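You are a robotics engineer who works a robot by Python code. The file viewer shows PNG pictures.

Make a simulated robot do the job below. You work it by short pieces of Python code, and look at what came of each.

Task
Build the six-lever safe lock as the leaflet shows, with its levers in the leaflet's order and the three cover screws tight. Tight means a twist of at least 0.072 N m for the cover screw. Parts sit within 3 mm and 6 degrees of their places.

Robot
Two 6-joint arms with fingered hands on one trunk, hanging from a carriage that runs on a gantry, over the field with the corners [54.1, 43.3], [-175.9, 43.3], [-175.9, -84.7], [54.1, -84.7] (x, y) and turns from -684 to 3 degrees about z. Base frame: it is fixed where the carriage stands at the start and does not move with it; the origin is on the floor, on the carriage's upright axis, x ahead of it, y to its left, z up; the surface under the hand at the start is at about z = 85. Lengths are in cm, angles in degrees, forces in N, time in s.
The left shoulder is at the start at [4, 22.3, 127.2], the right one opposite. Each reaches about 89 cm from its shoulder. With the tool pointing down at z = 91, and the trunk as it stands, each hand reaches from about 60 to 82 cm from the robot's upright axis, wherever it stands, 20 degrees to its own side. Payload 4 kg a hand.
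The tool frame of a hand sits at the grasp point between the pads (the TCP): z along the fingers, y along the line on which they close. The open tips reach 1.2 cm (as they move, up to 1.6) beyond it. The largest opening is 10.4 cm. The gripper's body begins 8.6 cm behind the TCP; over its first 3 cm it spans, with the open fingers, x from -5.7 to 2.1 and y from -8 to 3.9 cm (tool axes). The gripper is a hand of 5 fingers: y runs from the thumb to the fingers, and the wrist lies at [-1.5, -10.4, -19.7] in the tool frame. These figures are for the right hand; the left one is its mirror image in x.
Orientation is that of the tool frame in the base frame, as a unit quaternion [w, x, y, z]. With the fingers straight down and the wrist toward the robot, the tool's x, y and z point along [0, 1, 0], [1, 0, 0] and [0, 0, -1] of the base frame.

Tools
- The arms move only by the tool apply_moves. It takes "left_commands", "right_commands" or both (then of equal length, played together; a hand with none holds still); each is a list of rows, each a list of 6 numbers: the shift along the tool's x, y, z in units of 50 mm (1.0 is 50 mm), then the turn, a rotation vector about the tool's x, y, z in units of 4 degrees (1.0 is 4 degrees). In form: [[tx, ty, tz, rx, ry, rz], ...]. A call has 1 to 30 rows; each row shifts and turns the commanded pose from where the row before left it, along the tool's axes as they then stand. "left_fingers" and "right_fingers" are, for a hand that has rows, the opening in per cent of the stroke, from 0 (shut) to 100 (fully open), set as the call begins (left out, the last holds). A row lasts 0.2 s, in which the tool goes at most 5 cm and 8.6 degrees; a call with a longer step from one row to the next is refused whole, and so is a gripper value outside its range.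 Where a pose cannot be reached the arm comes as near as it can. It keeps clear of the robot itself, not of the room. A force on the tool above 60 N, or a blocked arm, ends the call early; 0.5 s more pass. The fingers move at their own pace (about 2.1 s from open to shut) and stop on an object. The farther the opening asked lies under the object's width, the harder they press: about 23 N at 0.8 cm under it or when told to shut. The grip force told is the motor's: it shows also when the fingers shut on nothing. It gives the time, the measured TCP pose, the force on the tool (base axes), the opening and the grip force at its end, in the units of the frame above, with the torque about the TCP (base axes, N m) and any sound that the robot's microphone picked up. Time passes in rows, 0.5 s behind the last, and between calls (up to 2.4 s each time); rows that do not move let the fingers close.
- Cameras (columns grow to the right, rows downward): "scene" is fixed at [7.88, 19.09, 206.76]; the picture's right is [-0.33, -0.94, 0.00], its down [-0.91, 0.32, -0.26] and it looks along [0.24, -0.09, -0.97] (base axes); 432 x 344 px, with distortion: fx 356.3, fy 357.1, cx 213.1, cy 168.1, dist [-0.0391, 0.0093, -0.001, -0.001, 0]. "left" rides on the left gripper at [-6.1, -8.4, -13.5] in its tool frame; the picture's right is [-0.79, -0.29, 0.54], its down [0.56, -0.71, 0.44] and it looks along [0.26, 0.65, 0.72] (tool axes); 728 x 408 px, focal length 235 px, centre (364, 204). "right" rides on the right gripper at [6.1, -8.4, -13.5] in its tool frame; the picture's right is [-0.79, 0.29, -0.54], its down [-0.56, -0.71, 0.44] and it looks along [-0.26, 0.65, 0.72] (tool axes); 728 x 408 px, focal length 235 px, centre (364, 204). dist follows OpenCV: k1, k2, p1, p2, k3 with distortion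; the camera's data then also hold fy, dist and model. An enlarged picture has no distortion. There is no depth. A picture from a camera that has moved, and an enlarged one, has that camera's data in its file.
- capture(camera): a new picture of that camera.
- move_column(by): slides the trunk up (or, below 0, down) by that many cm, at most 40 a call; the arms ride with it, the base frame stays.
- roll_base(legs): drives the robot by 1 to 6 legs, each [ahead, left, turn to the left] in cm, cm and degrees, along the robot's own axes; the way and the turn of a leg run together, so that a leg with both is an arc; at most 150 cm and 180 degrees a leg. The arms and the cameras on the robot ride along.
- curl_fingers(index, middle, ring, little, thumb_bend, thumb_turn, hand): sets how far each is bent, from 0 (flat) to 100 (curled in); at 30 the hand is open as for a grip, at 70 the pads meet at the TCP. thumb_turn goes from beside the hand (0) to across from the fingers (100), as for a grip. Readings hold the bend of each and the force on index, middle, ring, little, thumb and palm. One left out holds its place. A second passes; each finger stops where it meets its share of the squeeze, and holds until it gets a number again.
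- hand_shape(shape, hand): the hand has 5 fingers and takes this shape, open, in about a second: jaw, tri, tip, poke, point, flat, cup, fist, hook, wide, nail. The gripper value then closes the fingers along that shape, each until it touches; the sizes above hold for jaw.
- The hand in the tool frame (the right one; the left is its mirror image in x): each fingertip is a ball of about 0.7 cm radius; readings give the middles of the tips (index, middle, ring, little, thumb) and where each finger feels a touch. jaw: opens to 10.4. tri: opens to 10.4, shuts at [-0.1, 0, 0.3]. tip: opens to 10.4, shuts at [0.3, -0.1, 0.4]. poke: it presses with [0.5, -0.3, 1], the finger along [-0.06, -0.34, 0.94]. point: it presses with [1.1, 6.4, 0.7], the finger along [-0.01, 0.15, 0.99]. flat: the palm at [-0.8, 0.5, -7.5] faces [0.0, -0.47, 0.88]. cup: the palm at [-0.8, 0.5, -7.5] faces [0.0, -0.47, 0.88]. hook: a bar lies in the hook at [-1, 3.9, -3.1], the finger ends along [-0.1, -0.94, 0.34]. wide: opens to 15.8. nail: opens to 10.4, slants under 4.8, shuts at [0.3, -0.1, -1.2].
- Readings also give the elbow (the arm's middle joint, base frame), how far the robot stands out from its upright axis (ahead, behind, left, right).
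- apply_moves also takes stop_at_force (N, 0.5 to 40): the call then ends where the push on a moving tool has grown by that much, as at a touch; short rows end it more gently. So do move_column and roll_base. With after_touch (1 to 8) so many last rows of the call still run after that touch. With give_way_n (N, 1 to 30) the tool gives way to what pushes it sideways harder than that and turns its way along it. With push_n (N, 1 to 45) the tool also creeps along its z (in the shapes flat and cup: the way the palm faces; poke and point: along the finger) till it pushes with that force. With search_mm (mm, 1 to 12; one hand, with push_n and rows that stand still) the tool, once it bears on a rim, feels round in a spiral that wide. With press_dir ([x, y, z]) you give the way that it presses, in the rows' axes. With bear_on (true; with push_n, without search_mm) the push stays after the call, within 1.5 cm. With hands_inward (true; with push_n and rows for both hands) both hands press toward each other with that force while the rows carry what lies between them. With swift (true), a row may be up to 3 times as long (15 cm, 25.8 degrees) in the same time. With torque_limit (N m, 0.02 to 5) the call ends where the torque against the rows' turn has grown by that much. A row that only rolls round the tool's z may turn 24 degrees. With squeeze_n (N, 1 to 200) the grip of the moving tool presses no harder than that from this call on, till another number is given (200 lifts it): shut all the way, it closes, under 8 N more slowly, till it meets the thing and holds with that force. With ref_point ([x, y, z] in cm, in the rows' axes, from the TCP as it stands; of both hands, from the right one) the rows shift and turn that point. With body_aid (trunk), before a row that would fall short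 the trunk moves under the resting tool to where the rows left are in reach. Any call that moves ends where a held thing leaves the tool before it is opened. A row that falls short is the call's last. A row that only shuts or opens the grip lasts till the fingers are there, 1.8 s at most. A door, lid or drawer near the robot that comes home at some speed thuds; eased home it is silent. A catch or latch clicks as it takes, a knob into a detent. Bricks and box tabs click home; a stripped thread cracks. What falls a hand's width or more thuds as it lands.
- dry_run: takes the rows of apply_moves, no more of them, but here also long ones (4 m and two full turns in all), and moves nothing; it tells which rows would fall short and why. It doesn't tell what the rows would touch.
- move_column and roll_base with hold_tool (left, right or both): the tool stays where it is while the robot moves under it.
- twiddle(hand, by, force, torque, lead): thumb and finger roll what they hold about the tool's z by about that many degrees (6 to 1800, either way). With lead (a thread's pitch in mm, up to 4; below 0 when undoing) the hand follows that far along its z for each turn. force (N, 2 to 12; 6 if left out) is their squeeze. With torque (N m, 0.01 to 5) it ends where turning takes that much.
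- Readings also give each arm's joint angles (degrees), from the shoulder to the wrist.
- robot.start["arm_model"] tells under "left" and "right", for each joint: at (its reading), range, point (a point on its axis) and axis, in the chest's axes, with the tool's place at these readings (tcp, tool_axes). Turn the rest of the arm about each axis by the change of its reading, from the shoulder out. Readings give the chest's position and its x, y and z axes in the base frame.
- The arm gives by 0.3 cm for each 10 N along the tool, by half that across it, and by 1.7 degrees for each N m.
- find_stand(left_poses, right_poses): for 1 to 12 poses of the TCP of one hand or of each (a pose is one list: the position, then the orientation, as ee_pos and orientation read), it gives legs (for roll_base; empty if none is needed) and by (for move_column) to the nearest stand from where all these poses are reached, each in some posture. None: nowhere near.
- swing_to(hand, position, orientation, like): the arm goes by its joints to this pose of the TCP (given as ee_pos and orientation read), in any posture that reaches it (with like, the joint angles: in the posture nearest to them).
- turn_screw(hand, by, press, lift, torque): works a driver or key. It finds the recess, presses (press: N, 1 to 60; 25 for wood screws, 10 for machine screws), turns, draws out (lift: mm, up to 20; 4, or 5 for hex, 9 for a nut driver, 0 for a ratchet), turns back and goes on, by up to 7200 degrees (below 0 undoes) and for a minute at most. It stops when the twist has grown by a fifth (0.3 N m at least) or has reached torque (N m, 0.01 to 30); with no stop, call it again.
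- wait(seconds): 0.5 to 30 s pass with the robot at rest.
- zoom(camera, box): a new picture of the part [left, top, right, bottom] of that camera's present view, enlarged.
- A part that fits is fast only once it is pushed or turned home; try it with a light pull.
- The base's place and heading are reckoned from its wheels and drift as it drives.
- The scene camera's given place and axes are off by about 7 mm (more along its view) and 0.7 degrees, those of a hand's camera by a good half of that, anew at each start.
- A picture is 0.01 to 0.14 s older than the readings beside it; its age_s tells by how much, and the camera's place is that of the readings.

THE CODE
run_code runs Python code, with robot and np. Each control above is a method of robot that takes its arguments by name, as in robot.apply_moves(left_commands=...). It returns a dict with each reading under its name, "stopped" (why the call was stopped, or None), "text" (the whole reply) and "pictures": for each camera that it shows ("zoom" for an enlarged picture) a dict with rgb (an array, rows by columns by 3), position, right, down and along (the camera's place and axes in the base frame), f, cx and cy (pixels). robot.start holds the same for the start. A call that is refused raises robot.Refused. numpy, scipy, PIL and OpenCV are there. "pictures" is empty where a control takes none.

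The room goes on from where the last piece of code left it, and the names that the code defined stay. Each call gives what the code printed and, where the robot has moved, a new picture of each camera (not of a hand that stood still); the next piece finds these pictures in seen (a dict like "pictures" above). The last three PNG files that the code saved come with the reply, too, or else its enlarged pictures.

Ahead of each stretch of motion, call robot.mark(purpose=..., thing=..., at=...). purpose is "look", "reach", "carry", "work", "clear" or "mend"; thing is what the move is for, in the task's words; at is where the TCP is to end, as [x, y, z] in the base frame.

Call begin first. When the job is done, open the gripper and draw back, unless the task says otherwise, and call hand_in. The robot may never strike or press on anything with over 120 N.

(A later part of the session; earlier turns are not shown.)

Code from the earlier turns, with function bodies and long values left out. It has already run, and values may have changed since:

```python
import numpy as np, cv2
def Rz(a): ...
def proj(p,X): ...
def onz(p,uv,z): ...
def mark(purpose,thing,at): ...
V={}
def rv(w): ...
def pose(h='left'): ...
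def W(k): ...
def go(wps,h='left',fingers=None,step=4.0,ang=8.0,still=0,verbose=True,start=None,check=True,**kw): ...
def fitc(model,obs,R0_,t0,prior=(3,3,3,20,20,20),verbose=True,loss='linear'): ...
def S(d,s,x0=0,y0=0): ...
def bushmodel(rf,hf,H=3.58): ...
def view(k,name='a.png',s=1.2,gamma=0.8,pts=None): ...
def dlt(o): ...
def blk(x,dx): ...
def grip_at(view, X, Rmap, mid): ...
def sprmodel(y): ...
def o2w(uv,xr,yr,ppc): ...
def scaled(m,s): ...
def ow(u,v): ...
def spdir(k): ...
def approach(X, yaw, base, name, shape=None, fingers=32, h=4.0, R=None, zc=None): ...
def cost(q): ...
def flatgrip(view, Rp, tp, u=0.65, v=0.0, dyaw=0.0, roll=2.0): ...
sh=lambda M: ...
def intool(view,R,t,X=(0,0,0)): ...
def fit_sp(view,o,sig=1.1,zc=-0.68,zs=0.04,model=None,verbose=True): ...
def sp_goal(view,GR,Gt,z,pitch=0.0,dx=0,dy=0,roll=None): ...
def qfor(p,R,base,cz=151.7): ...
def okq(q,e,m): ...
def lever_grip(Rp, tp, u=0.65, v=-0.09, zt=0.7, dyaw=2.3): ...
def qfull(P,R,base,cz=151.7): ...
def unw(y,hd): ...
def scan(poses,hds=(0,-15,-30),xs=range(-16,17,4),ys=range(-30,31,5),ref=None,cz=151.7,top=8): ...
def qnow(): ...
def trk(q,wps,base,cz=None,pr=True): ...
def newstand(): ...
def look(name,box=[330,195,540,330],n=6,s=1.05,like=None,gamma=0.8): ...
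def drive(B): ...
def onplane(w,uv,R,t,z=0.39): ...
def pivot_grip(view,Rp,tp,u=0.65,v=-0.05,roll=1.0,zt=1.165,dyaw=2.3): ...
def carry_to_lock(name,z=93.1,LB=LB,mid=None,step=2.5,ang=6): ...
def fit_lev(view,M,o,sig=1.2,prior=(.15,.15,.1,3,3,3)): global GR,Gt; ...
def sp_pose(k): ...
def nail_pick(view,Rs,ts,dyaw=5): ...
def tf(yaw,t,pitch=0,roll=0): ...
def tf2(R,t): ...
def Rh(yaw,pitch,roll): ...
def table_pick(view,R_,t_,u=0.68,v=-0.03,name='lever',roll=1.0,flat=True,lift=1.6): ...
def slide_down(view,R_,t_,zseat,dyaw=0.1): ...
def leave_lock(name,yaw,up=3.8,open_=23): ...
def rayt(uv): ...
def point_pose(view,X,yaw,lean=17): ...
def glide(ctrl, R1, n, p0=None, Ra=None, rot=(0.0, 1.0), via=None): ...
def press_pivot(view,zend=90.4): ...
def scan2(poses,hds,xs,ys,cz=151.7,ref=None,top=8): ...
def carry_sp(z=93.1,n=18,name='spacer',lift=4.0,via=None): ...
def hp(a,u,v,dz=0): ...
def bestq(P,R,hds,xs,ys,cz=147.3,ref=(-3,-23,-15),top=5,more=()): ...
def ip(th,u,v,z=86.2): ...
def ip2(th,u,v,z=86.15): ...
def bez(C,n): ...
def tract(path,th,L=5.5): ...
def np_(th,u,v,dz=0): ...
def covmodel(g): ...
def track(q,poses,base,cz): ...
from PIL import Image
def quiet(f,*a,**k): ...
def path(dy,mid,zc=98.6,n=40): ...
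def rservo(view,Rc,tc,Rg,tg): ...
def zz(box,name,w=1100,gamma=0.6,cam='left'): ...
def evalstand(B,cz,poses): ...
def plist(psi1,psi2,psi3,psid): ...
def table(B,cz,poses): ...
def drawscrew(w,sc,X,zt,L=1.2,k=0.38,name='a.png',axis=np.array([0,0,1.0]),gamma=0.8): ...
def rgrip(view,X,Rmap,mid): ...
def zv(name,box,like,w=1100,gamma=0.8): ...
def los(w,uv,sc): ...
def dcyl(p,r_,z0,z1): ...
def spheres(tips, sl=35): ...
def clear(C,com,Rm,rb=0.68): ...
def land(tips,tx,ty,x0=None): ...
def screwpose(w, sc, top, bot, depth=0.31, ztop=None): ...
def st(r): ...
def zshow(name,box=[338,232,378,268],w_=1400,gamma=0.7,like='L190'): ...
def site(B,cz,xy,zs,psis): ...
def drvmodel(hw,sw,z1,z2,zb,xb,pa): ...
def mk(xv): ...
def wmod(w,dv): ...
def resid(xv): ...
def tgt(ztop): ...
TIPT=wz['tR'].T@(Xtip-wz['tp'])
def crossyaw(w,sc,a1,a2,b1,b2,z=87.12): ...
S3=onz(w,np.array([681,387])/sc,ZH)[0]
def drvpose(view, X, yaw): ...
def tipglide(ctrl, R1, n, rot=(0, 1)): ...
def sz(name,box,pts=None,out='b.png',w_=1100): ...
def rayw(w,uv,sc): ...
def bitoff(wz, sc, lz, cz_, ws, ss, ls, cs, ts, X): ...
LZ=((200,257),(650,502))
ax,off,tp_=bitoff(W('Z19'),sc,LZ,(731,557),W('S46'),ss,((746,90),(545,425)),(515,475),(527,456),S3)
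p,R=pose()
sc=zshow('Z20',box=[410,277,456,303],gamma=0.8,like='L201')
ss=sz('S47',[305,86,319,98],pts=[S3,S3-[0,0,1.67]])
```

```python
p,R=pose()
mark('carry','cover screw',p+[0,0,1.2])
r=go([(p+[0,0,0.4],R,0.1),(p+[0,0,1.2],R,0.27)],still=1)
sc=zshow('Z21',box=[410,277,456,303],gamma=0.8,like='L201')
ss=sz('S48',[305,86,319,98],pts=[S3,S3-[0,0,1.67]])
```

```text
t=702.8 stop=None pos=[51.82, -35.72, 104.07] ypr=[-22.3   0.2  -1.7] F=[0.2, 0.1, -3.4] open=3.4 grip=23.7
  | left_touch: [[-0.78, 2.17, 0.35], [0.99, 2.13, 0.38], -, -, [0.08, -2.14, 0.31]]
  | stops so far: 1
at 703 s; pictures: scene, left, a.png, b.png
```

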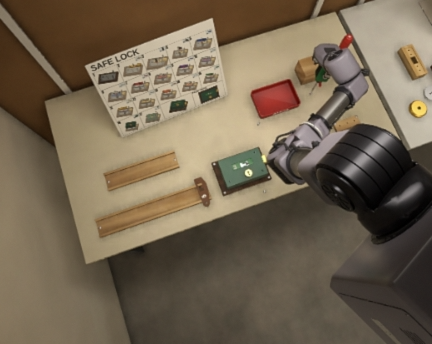

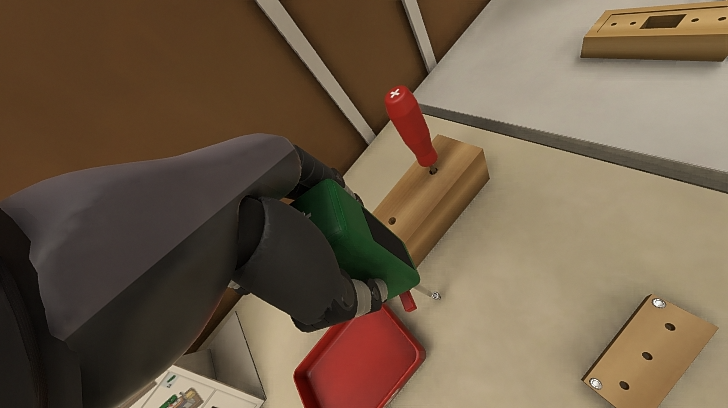

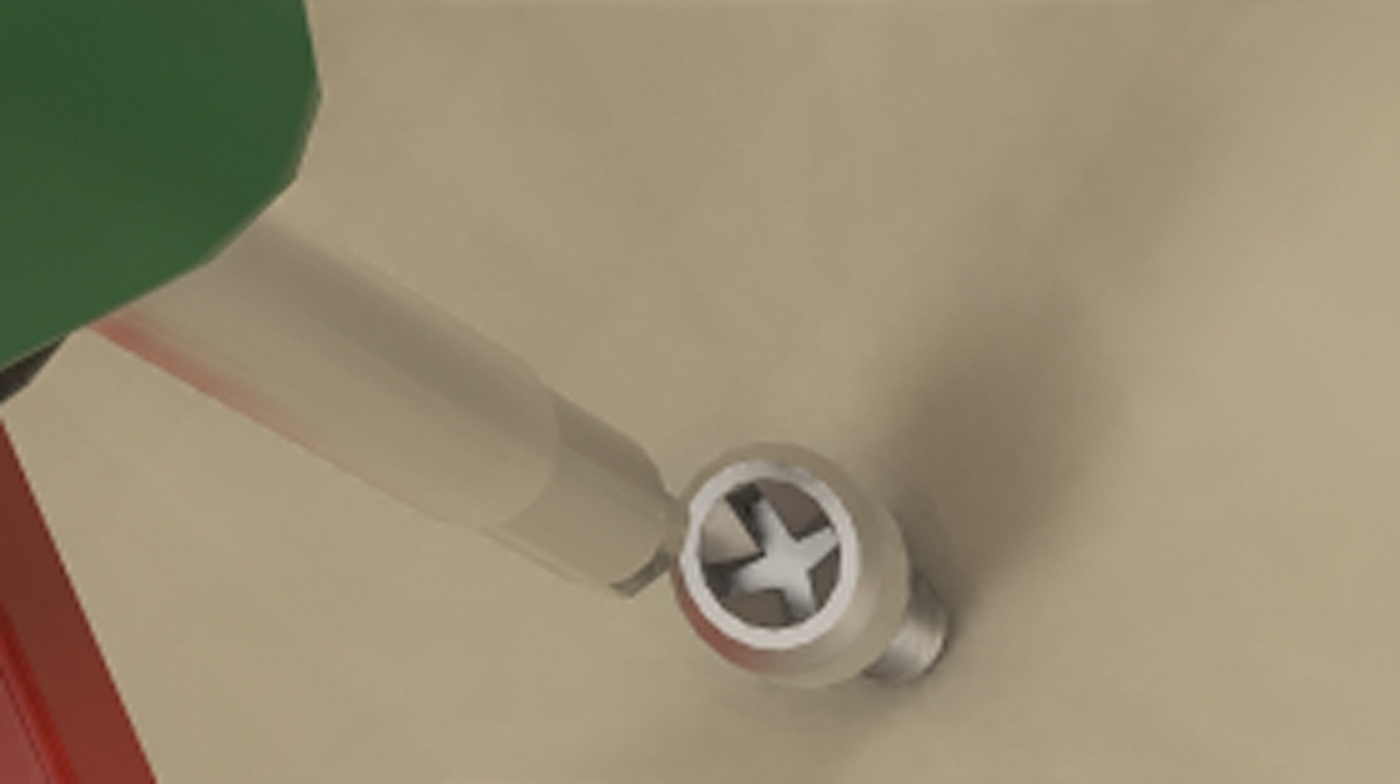

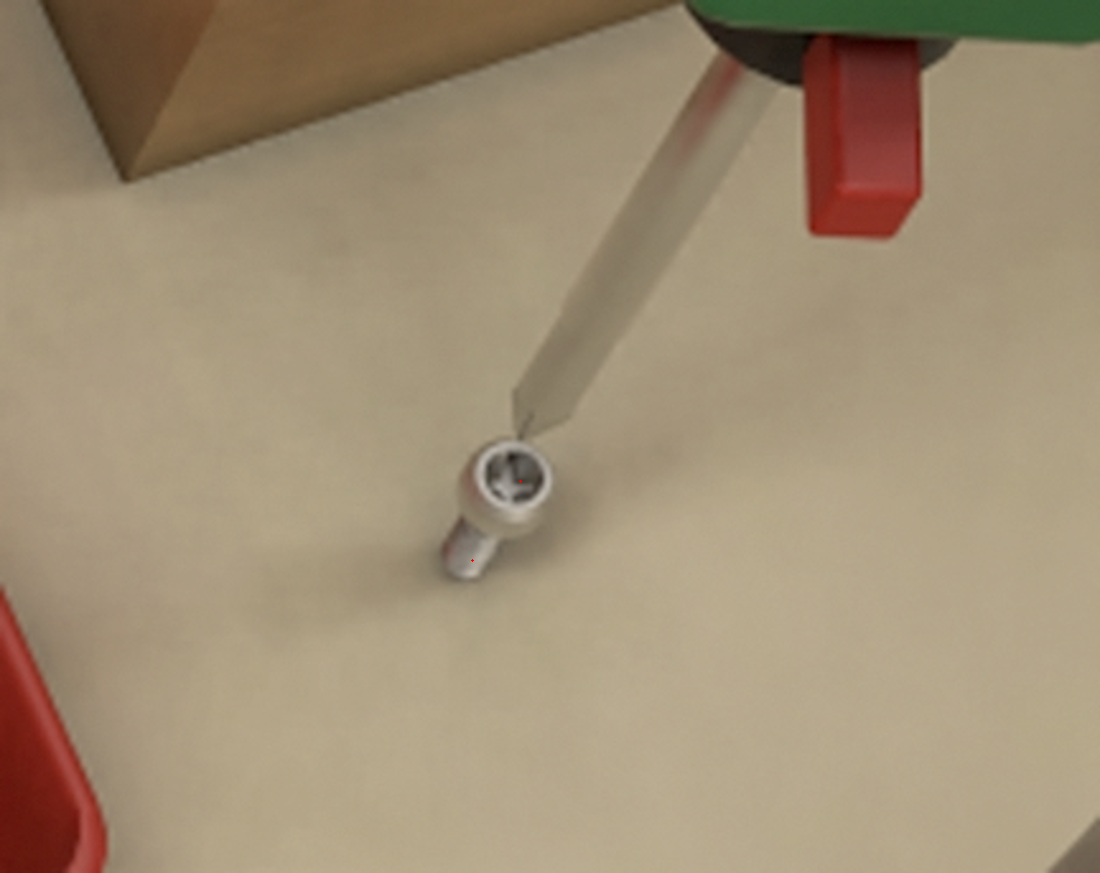

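```python
LZ=((175,273),(625,516))
ax,off,tp_=bitoff(W('Z21'),sc,LZ,(769,554),W('S48'),ss,((750,70),(543,405)),(515,475),(525,435),S3)
p,R=pose()
mark('reach','cover screw',p-[0,0,1.2])
r=go([(p-off*[1,1,0]+[0,0,-(tp_[2]-0.2)],R,0.2)],still=1)
sc=zshow('Z22',box=[410,277,456,303],gamma=0.8,like='L201')
ss=sz('S49',[305,86,319,98],pts=[S3,S3-[0,0,1.67]])
```

```text
axis [ 0.012 -0.003 -1.   ] at mark [0.037 0.153 0.   ] tip [0.022 0.154 0.895] [0.026 0.156 0.895] shift px [26.  4.] [5. 7.]
t=703.9 stop=None pos=[51.78, -35.79, 103.3] ypr=[-22.3   0.3  -1.7] F=[-0.4, -0.6, -3.2] open=3.4 grip=22.7
  | left_touch: [[-0.79, 2.09, 0.47], [1.01, 2.09, 0.38], -, -, [-0.01, -2.09, 0.27]]
  | stops so far: 1
at 704 s; pictures: scene, left, a.png, b.png
```

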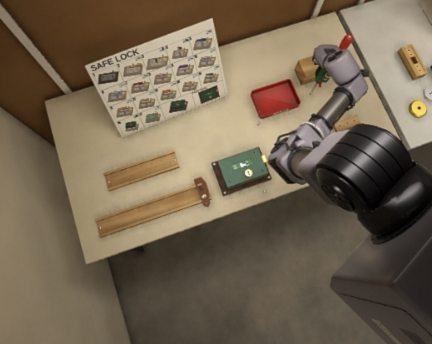

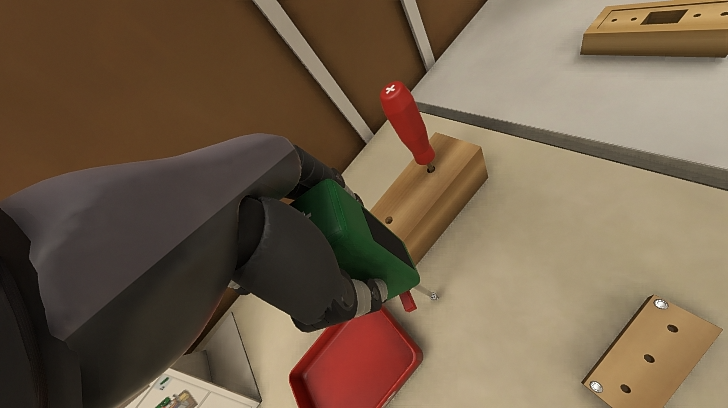

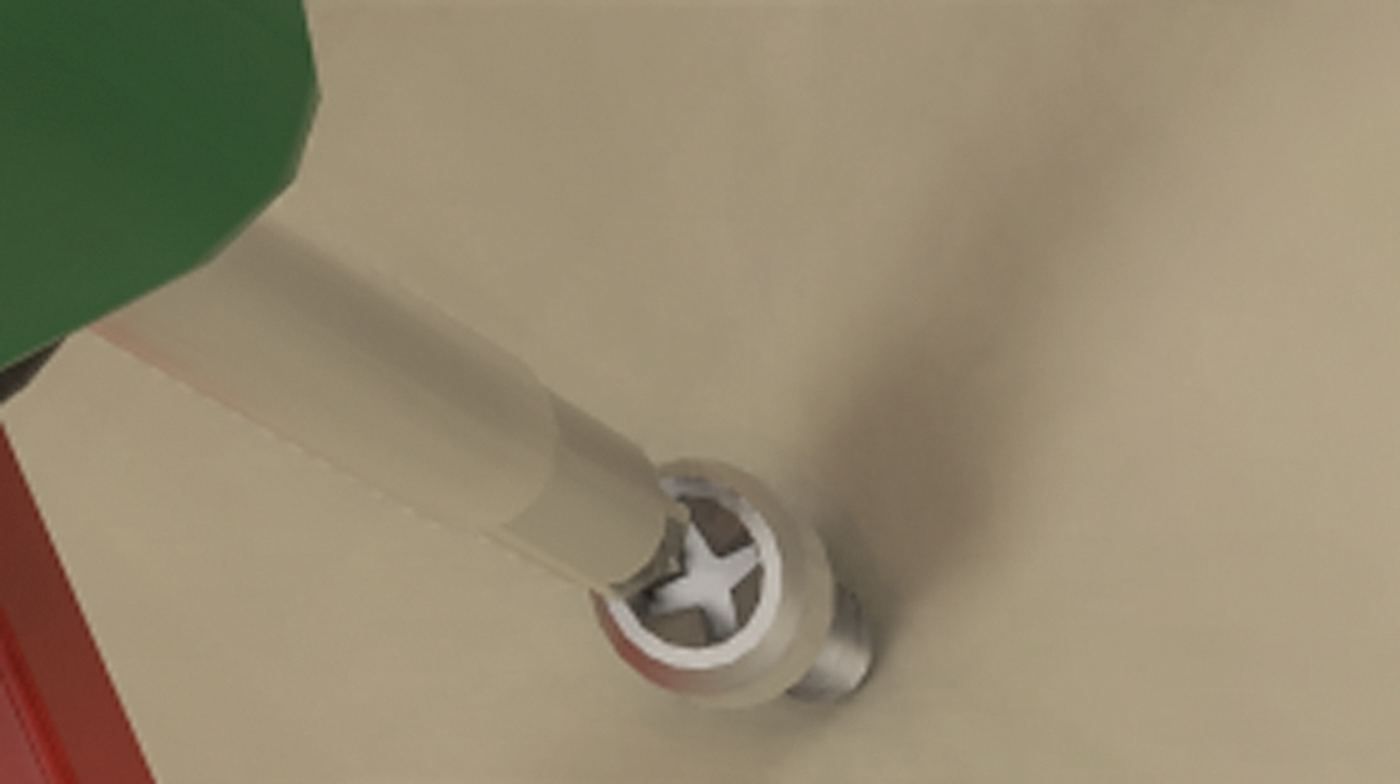

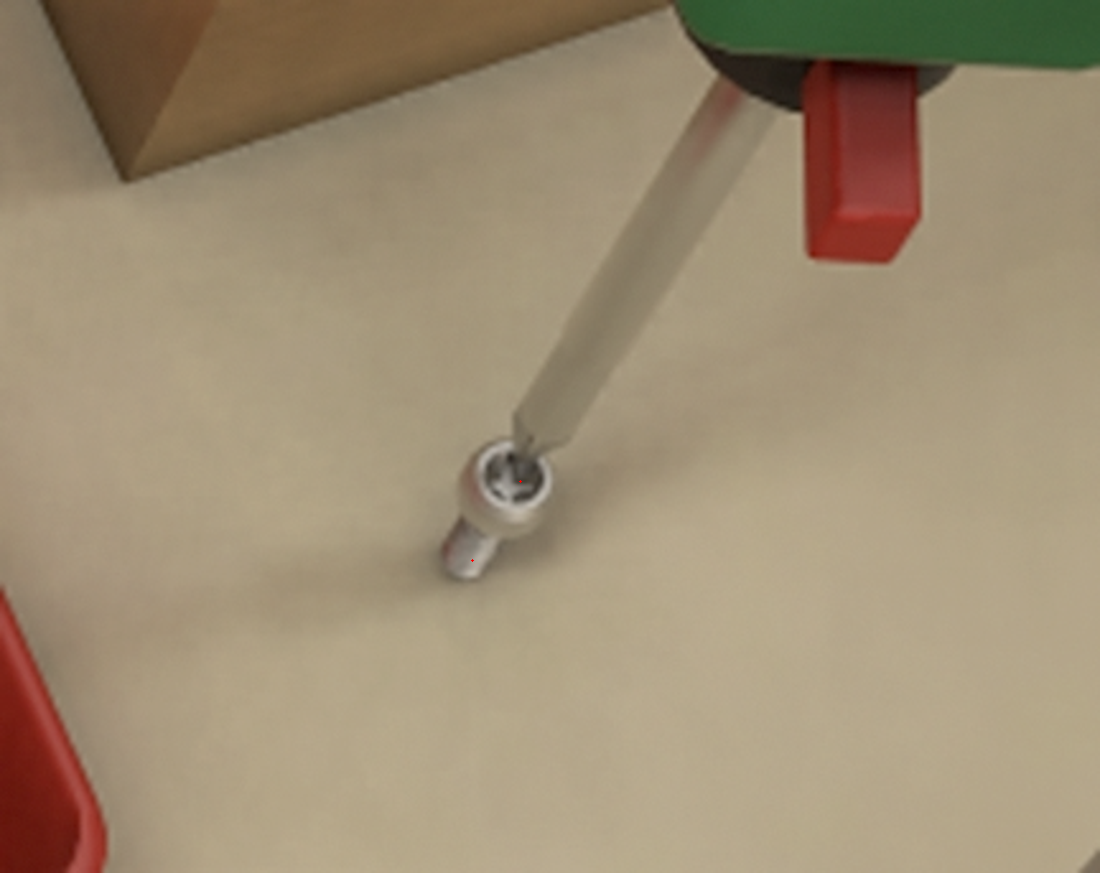

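```python
ax,off,tp_=bitoff(W('Z22'),sc,LZ,(691,572),W('S49'),ss,((745,95),(543,428)),(515,475),(527,456),S3)
p,R=pose()
r=go([(p-off*[1,1,0]+[0,0,-0.1],R,0.1),(p-off*[1,1,0]+[0,0,-1.15],R,0.06)],stop_at_force=5.0); print(pose()[0]-p, r['left_wrist_torque'])
sc=zshow('Z23',box=[410,277,456,303],gamma=0.8,like='L201')
ss=sz('S50',[305,86,319,98],pts=[S3,S3-[0,0,1.67]])
```

```text
axis [ 0.009 -0.008 -1.   ] at mark [ 0.051 -0.058  0.   ] tip [ 0.04  -0.058  0.282] [ 0.049 -0.056  0.282] shift px [ 55. -25.] [5. 7.]
t=707.5 stop=stopped in row 16 (left hand): the force on the tool changed by as much as was asked; the commanded pose now lies on the row's line, as far along as the tool got pos=[51.84, -35.89, 102.8] ypr=[-22.3   0.3  -1.7] F=[0.4, -0.3, -0.3] open=3.39 grip=22.5
  | left_touch: [[-0.79, 2.08, 0.41], [0.96, 2.12, 0.43], -, -, [-0.01, -2.1, 0.31]]
  | stops so far: 1
  | stopped in row 16 (left hand): the force on the tool changed by as much as was asked; the commanded pose now lies on the row's line, as far along as the tool got
[-0.11  -0.144 -0.549] [0.0, 0.02, -0.01]
at 708 s; pictures: scene, left, a.png, b.png
```

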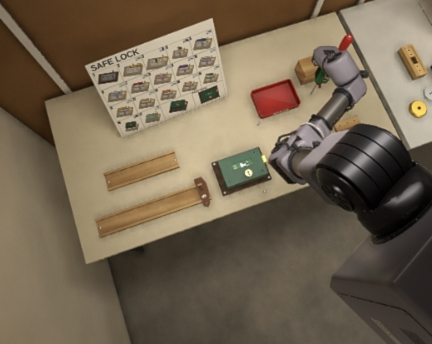

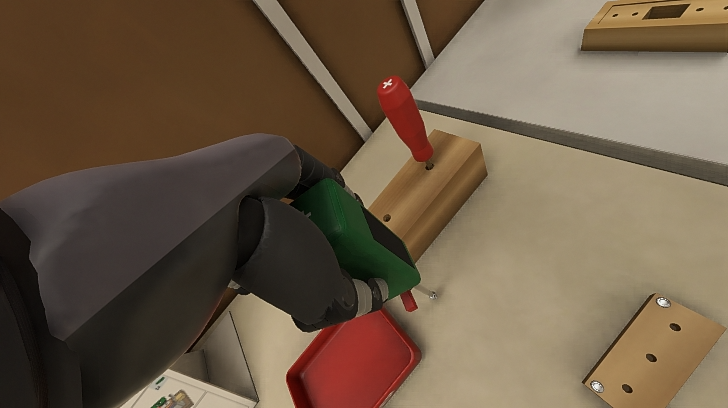

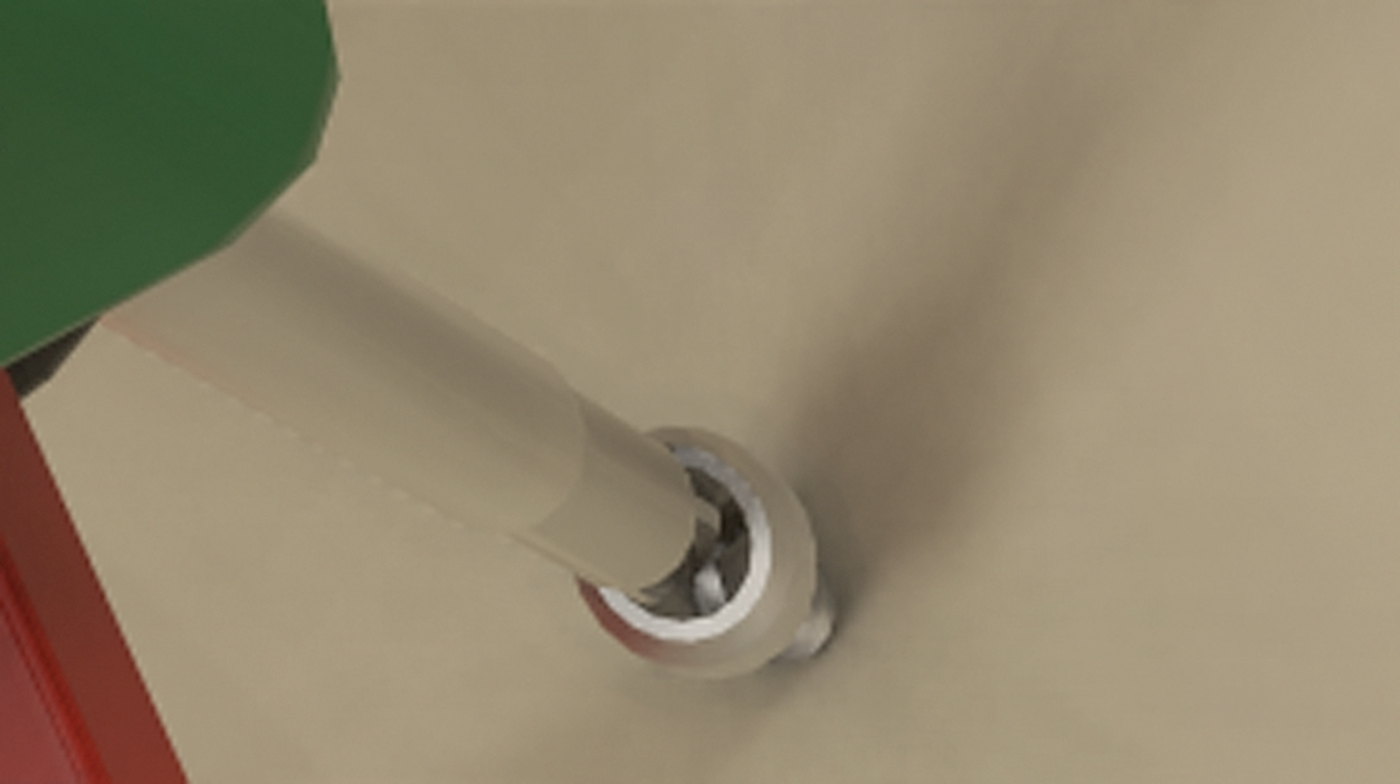

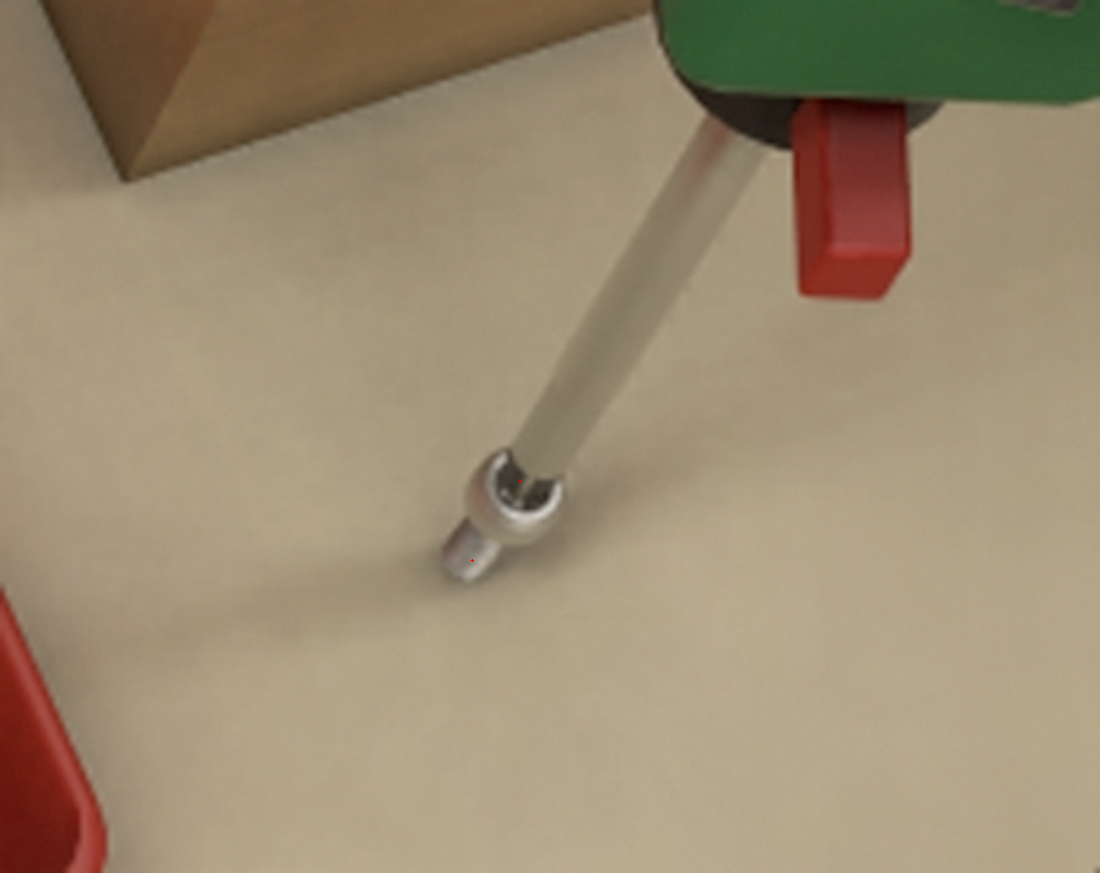

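```python
p,R=pose()
mark('carry','cover screw',p+[0,0,0.9])
r=go([(p+[0.06,0.04,0.1],R,0.1),(p+[0.06,0.04,0.5],R,0.1),(p+[0.06,0.04,0.95],R,0.23)],still=1)
sc=zshow('Z24',box=[410,277,456,303],gamma=0.8,like='L201')
ss=sz('S51',[305,86,319,98],pts=[S3,S3-[0,0,1.67]])
```

```text
t=710.0 stop=None pos=[51.89, -35.79, 103.76] ypr=[-22.3   0.3  -1.7] F=[1.1, 0.2, -3.1] open=3.39 grip=22.8
  | left_touch: [[-0.78, 2.11, 0.46], [0.92, 2.14, 0.37], -, -, [0.07, -2.08, 0.3]]
  | stops so far: 1
at 710 s; pictures: scene, left, a.png, b.png
```

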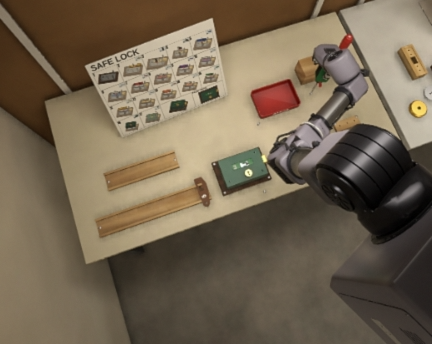

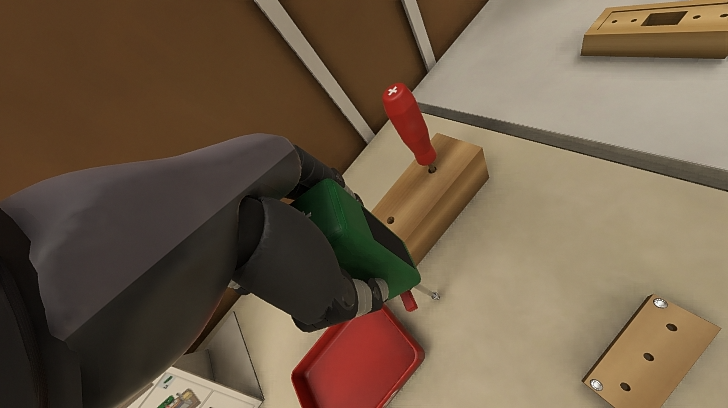

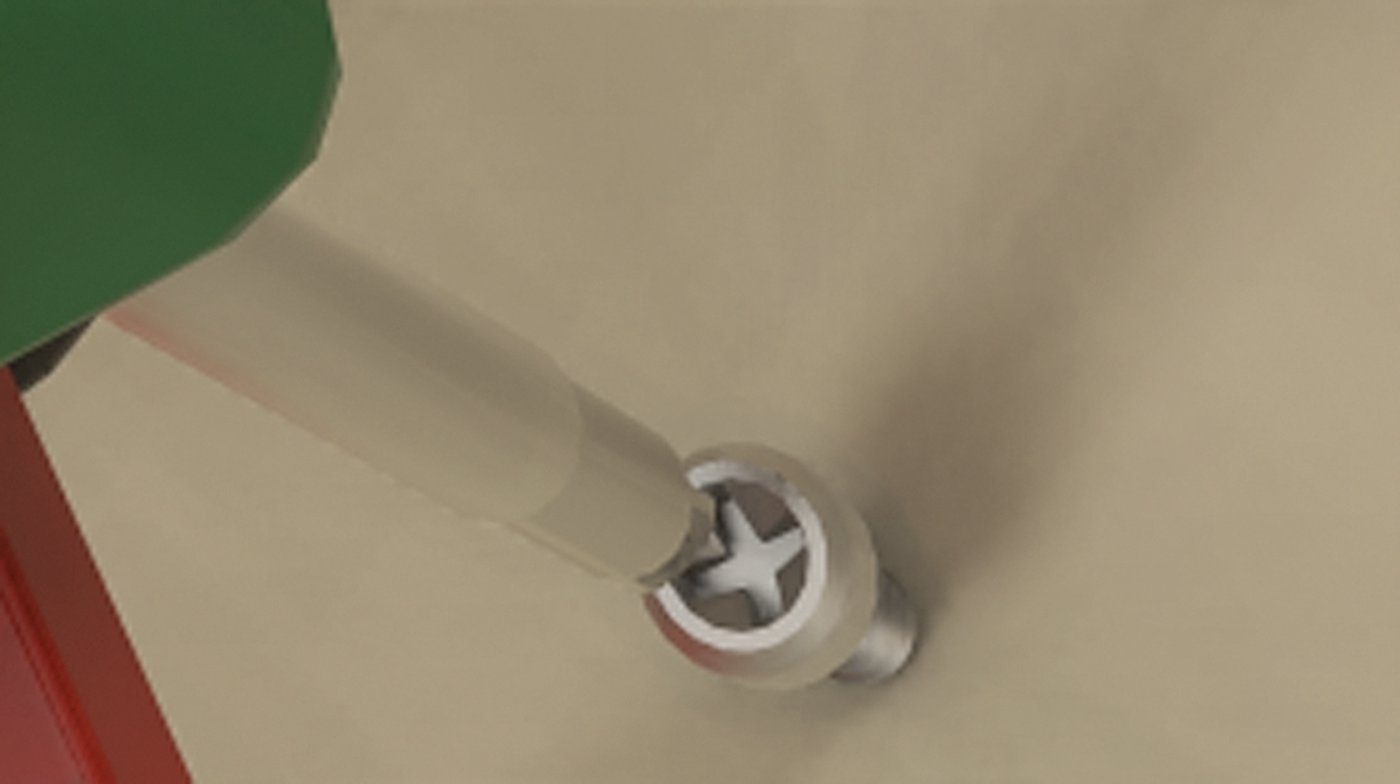

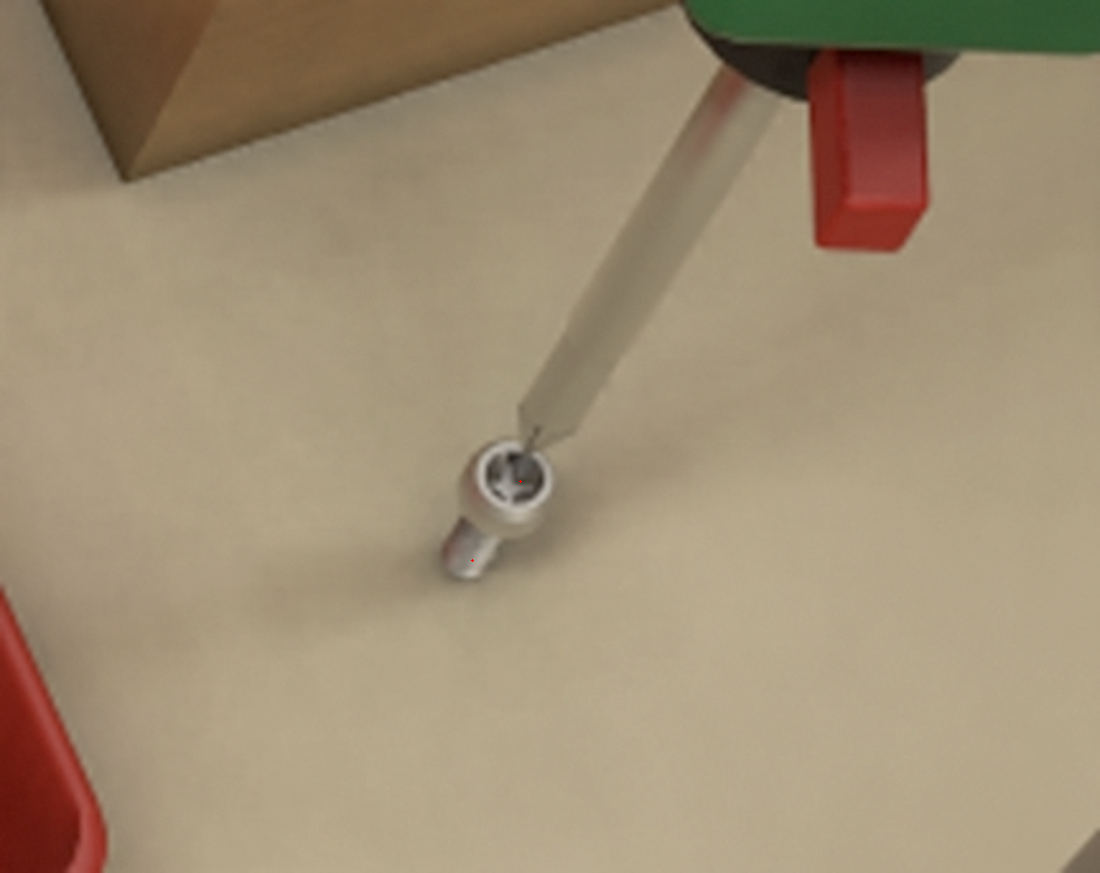

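```python
def avgzoom(cam,box,n=6):
    zs=[robot.zoom(camera=cam,box=box)['pictures']['zoom'] for i in range(n)]
    return np.mean([z['rgb'].astype(float) for z in zs],0),zs[0]
def enh(a,box,name,k):
    c=a[box[1]:box[3],box[0]:box[2]]; lo,hi=np.percentile(c,1),np.percentile(c,99.5); c=np.clip((c-lo)/(hi-lo),0,1)*255
    Image.fromarray(c.astype(np.uint8)).resize((c.shape[1]*k,c.shape[0]*k),Image.BICUBIC).save(name)
a1,z1=avgzoom('left',[410,277,456,303]); enh(a1,(270,190,480,370),'a.png',6)
a2,z2=avgzoom('scene',[305,86,319,98]); print(a2.shape); enh(a2,(170,140,250,235),'b.png',12)
enh(V['S45']['rgb'].astype(float),(170,125,250,235),'c.png',11)
```

```text
(343, 432, 3)
at 710 s; pictures: a.png, b.png, c.png
```

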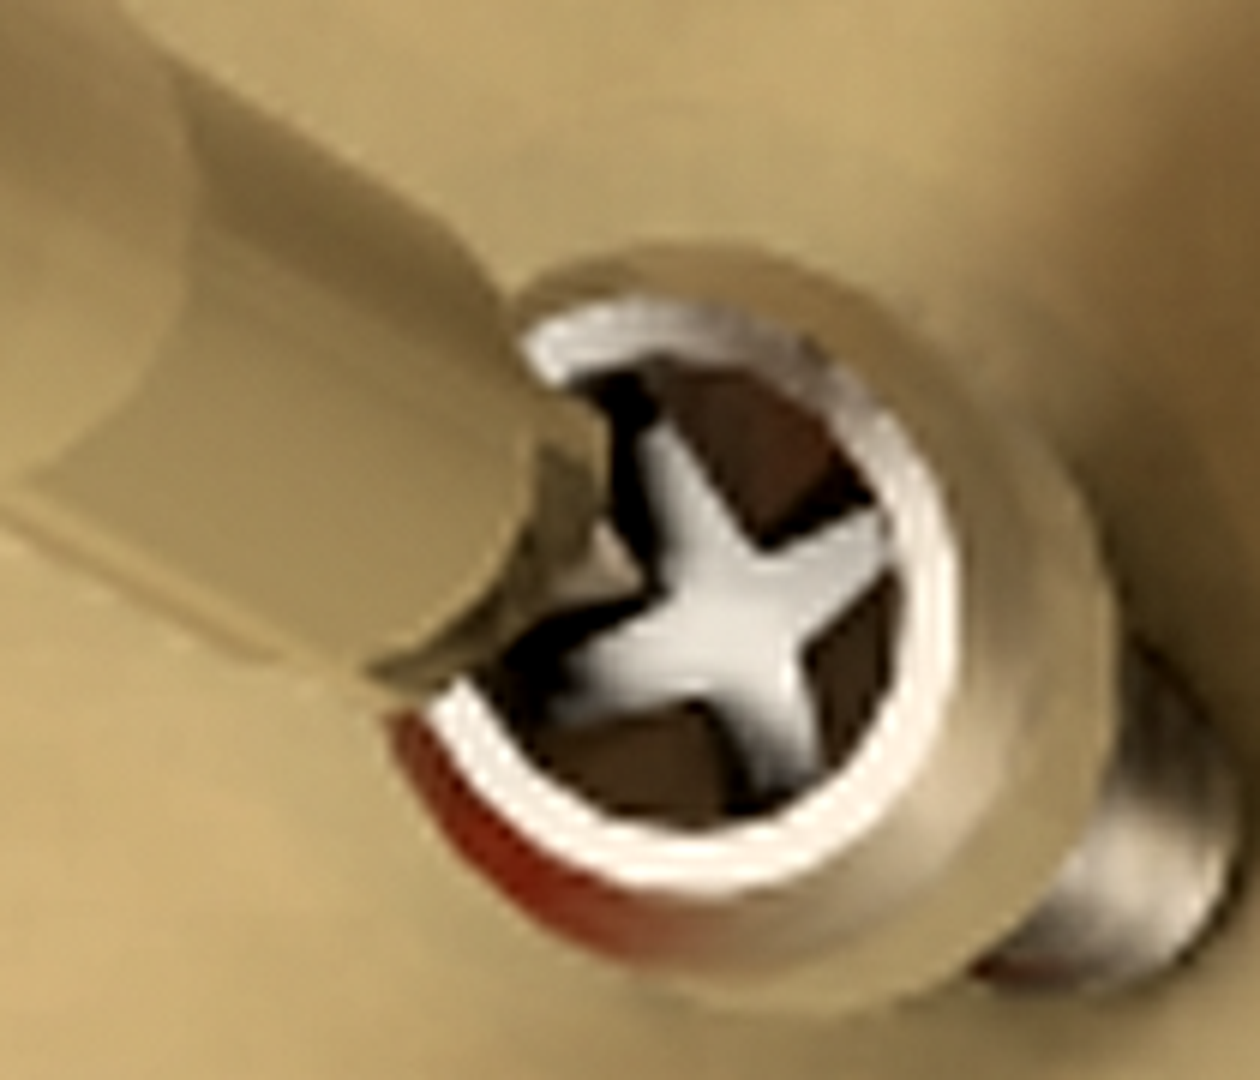

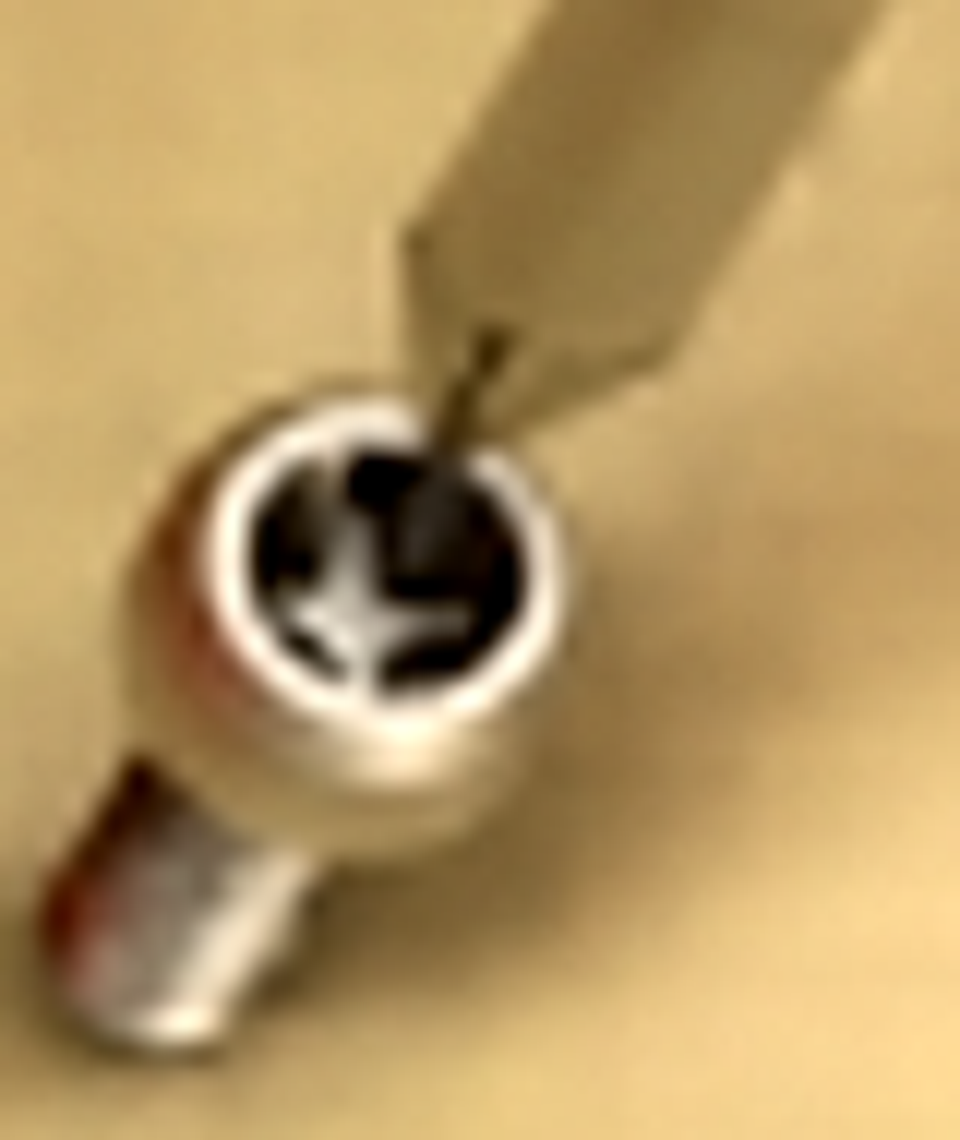

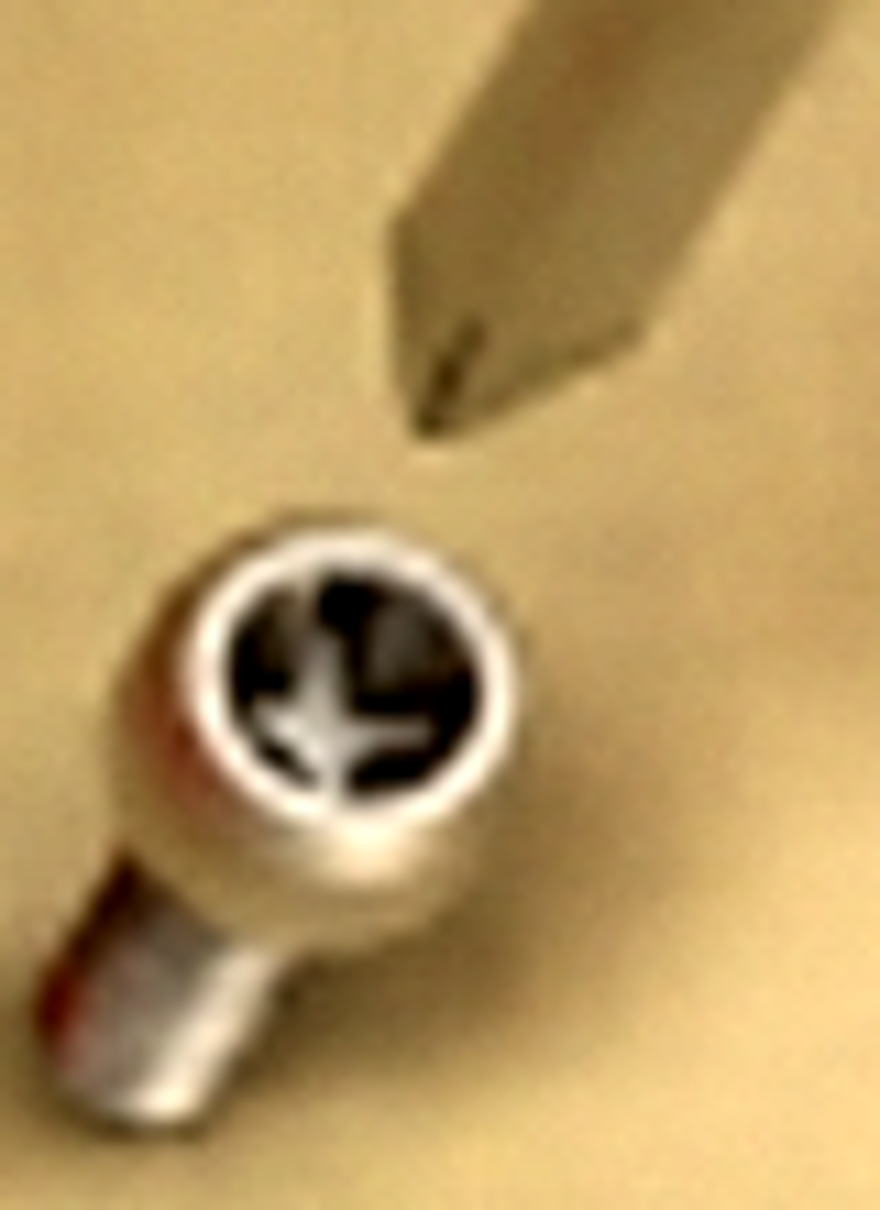

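```python
w=W('Z24')
f=lambda q,z_: onz(w,np.array([270+q[0]/6,190+q[1]/6]),z_)[0]
A1,B1=f((590,415),88.2),f((385,680),88.2); ch=np.degrees(np.arctan2(*(A1-B1)[[1,0]])); print('chord',ch,np.linalg.norm(A1-B1),'wings',(ch+45)%90)
for a_,b_ in (((570,690),(885,535)),((655,430),(790,780))):
    d_=f(b_,86.85)-f(a_,86.85); print('slot',np.degrees(np.arctan2(d_[1],d_[0]))%90)
ws=W('S51'); d_=ws['position']-S3; print('scene azimuth',np.degrees(np.arctan2(d_[1],d_[0]))%90)
```

```text
chord -88.68676620473845 0.4137397643669378 wings 46.31323379526155
slot 67.04101779522341
slot 61.8048152888222
scene azimuth 38.500901818291794
at 710 s; pictures: none, as the robot has not moved
```

```python
LZ=((200,260),(650,505))
ax,off,tp_=bitoff(W('Z24'),sc,LZ,(737,555),W('S51'),ss,((752,85),(548,420)),(515,475),(529,450),S3)
p,R=pose(); T0=p+R@TIPT; wps=[]
for i in range(1,6):
    Rr=Rz(24*i/5)@R; wps.append((T0-off*[1,1,0]*i/5+[0,0,-0.1*i/5]-Rr@TIPT,Rr,5.0))
mark('reach','cover screw',wps[-1][0]-[0,0,0.9])
r=go(wps,ang=8.5,still=1)
sc=zshow('Z25',box=[410,277,456,303],gamma=0.8,like='L201')
ss=sz('S52',[305,86,319,98],pts=[S3,S3-[0,0,1.67]])
```

```text
axis [ 0.008 -0.005 -1.   ] at mark [ 0.01  -0.007  0.   ] tip [ 0.013 -0.003  0.496] [ 0.006 -0.004  0.496] shift px [13. -5.] [5. 7.]
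t=711.4 stop=None pos=[51.8, -35.74, 103.52] ypr=[ 1.8  0.2 -1.6] F=[-0.1, -0.6, -3.2] open=3.39 grip=22.9
  | left_touch: [[-0.81, 2.11, 0.39], [0.99, 2.06, 0.42], -, -, [0.0, -2.13, 0.28]]
  | stops so far: 1
at 711 s; pictures: scene, left, a.png, b.png
```

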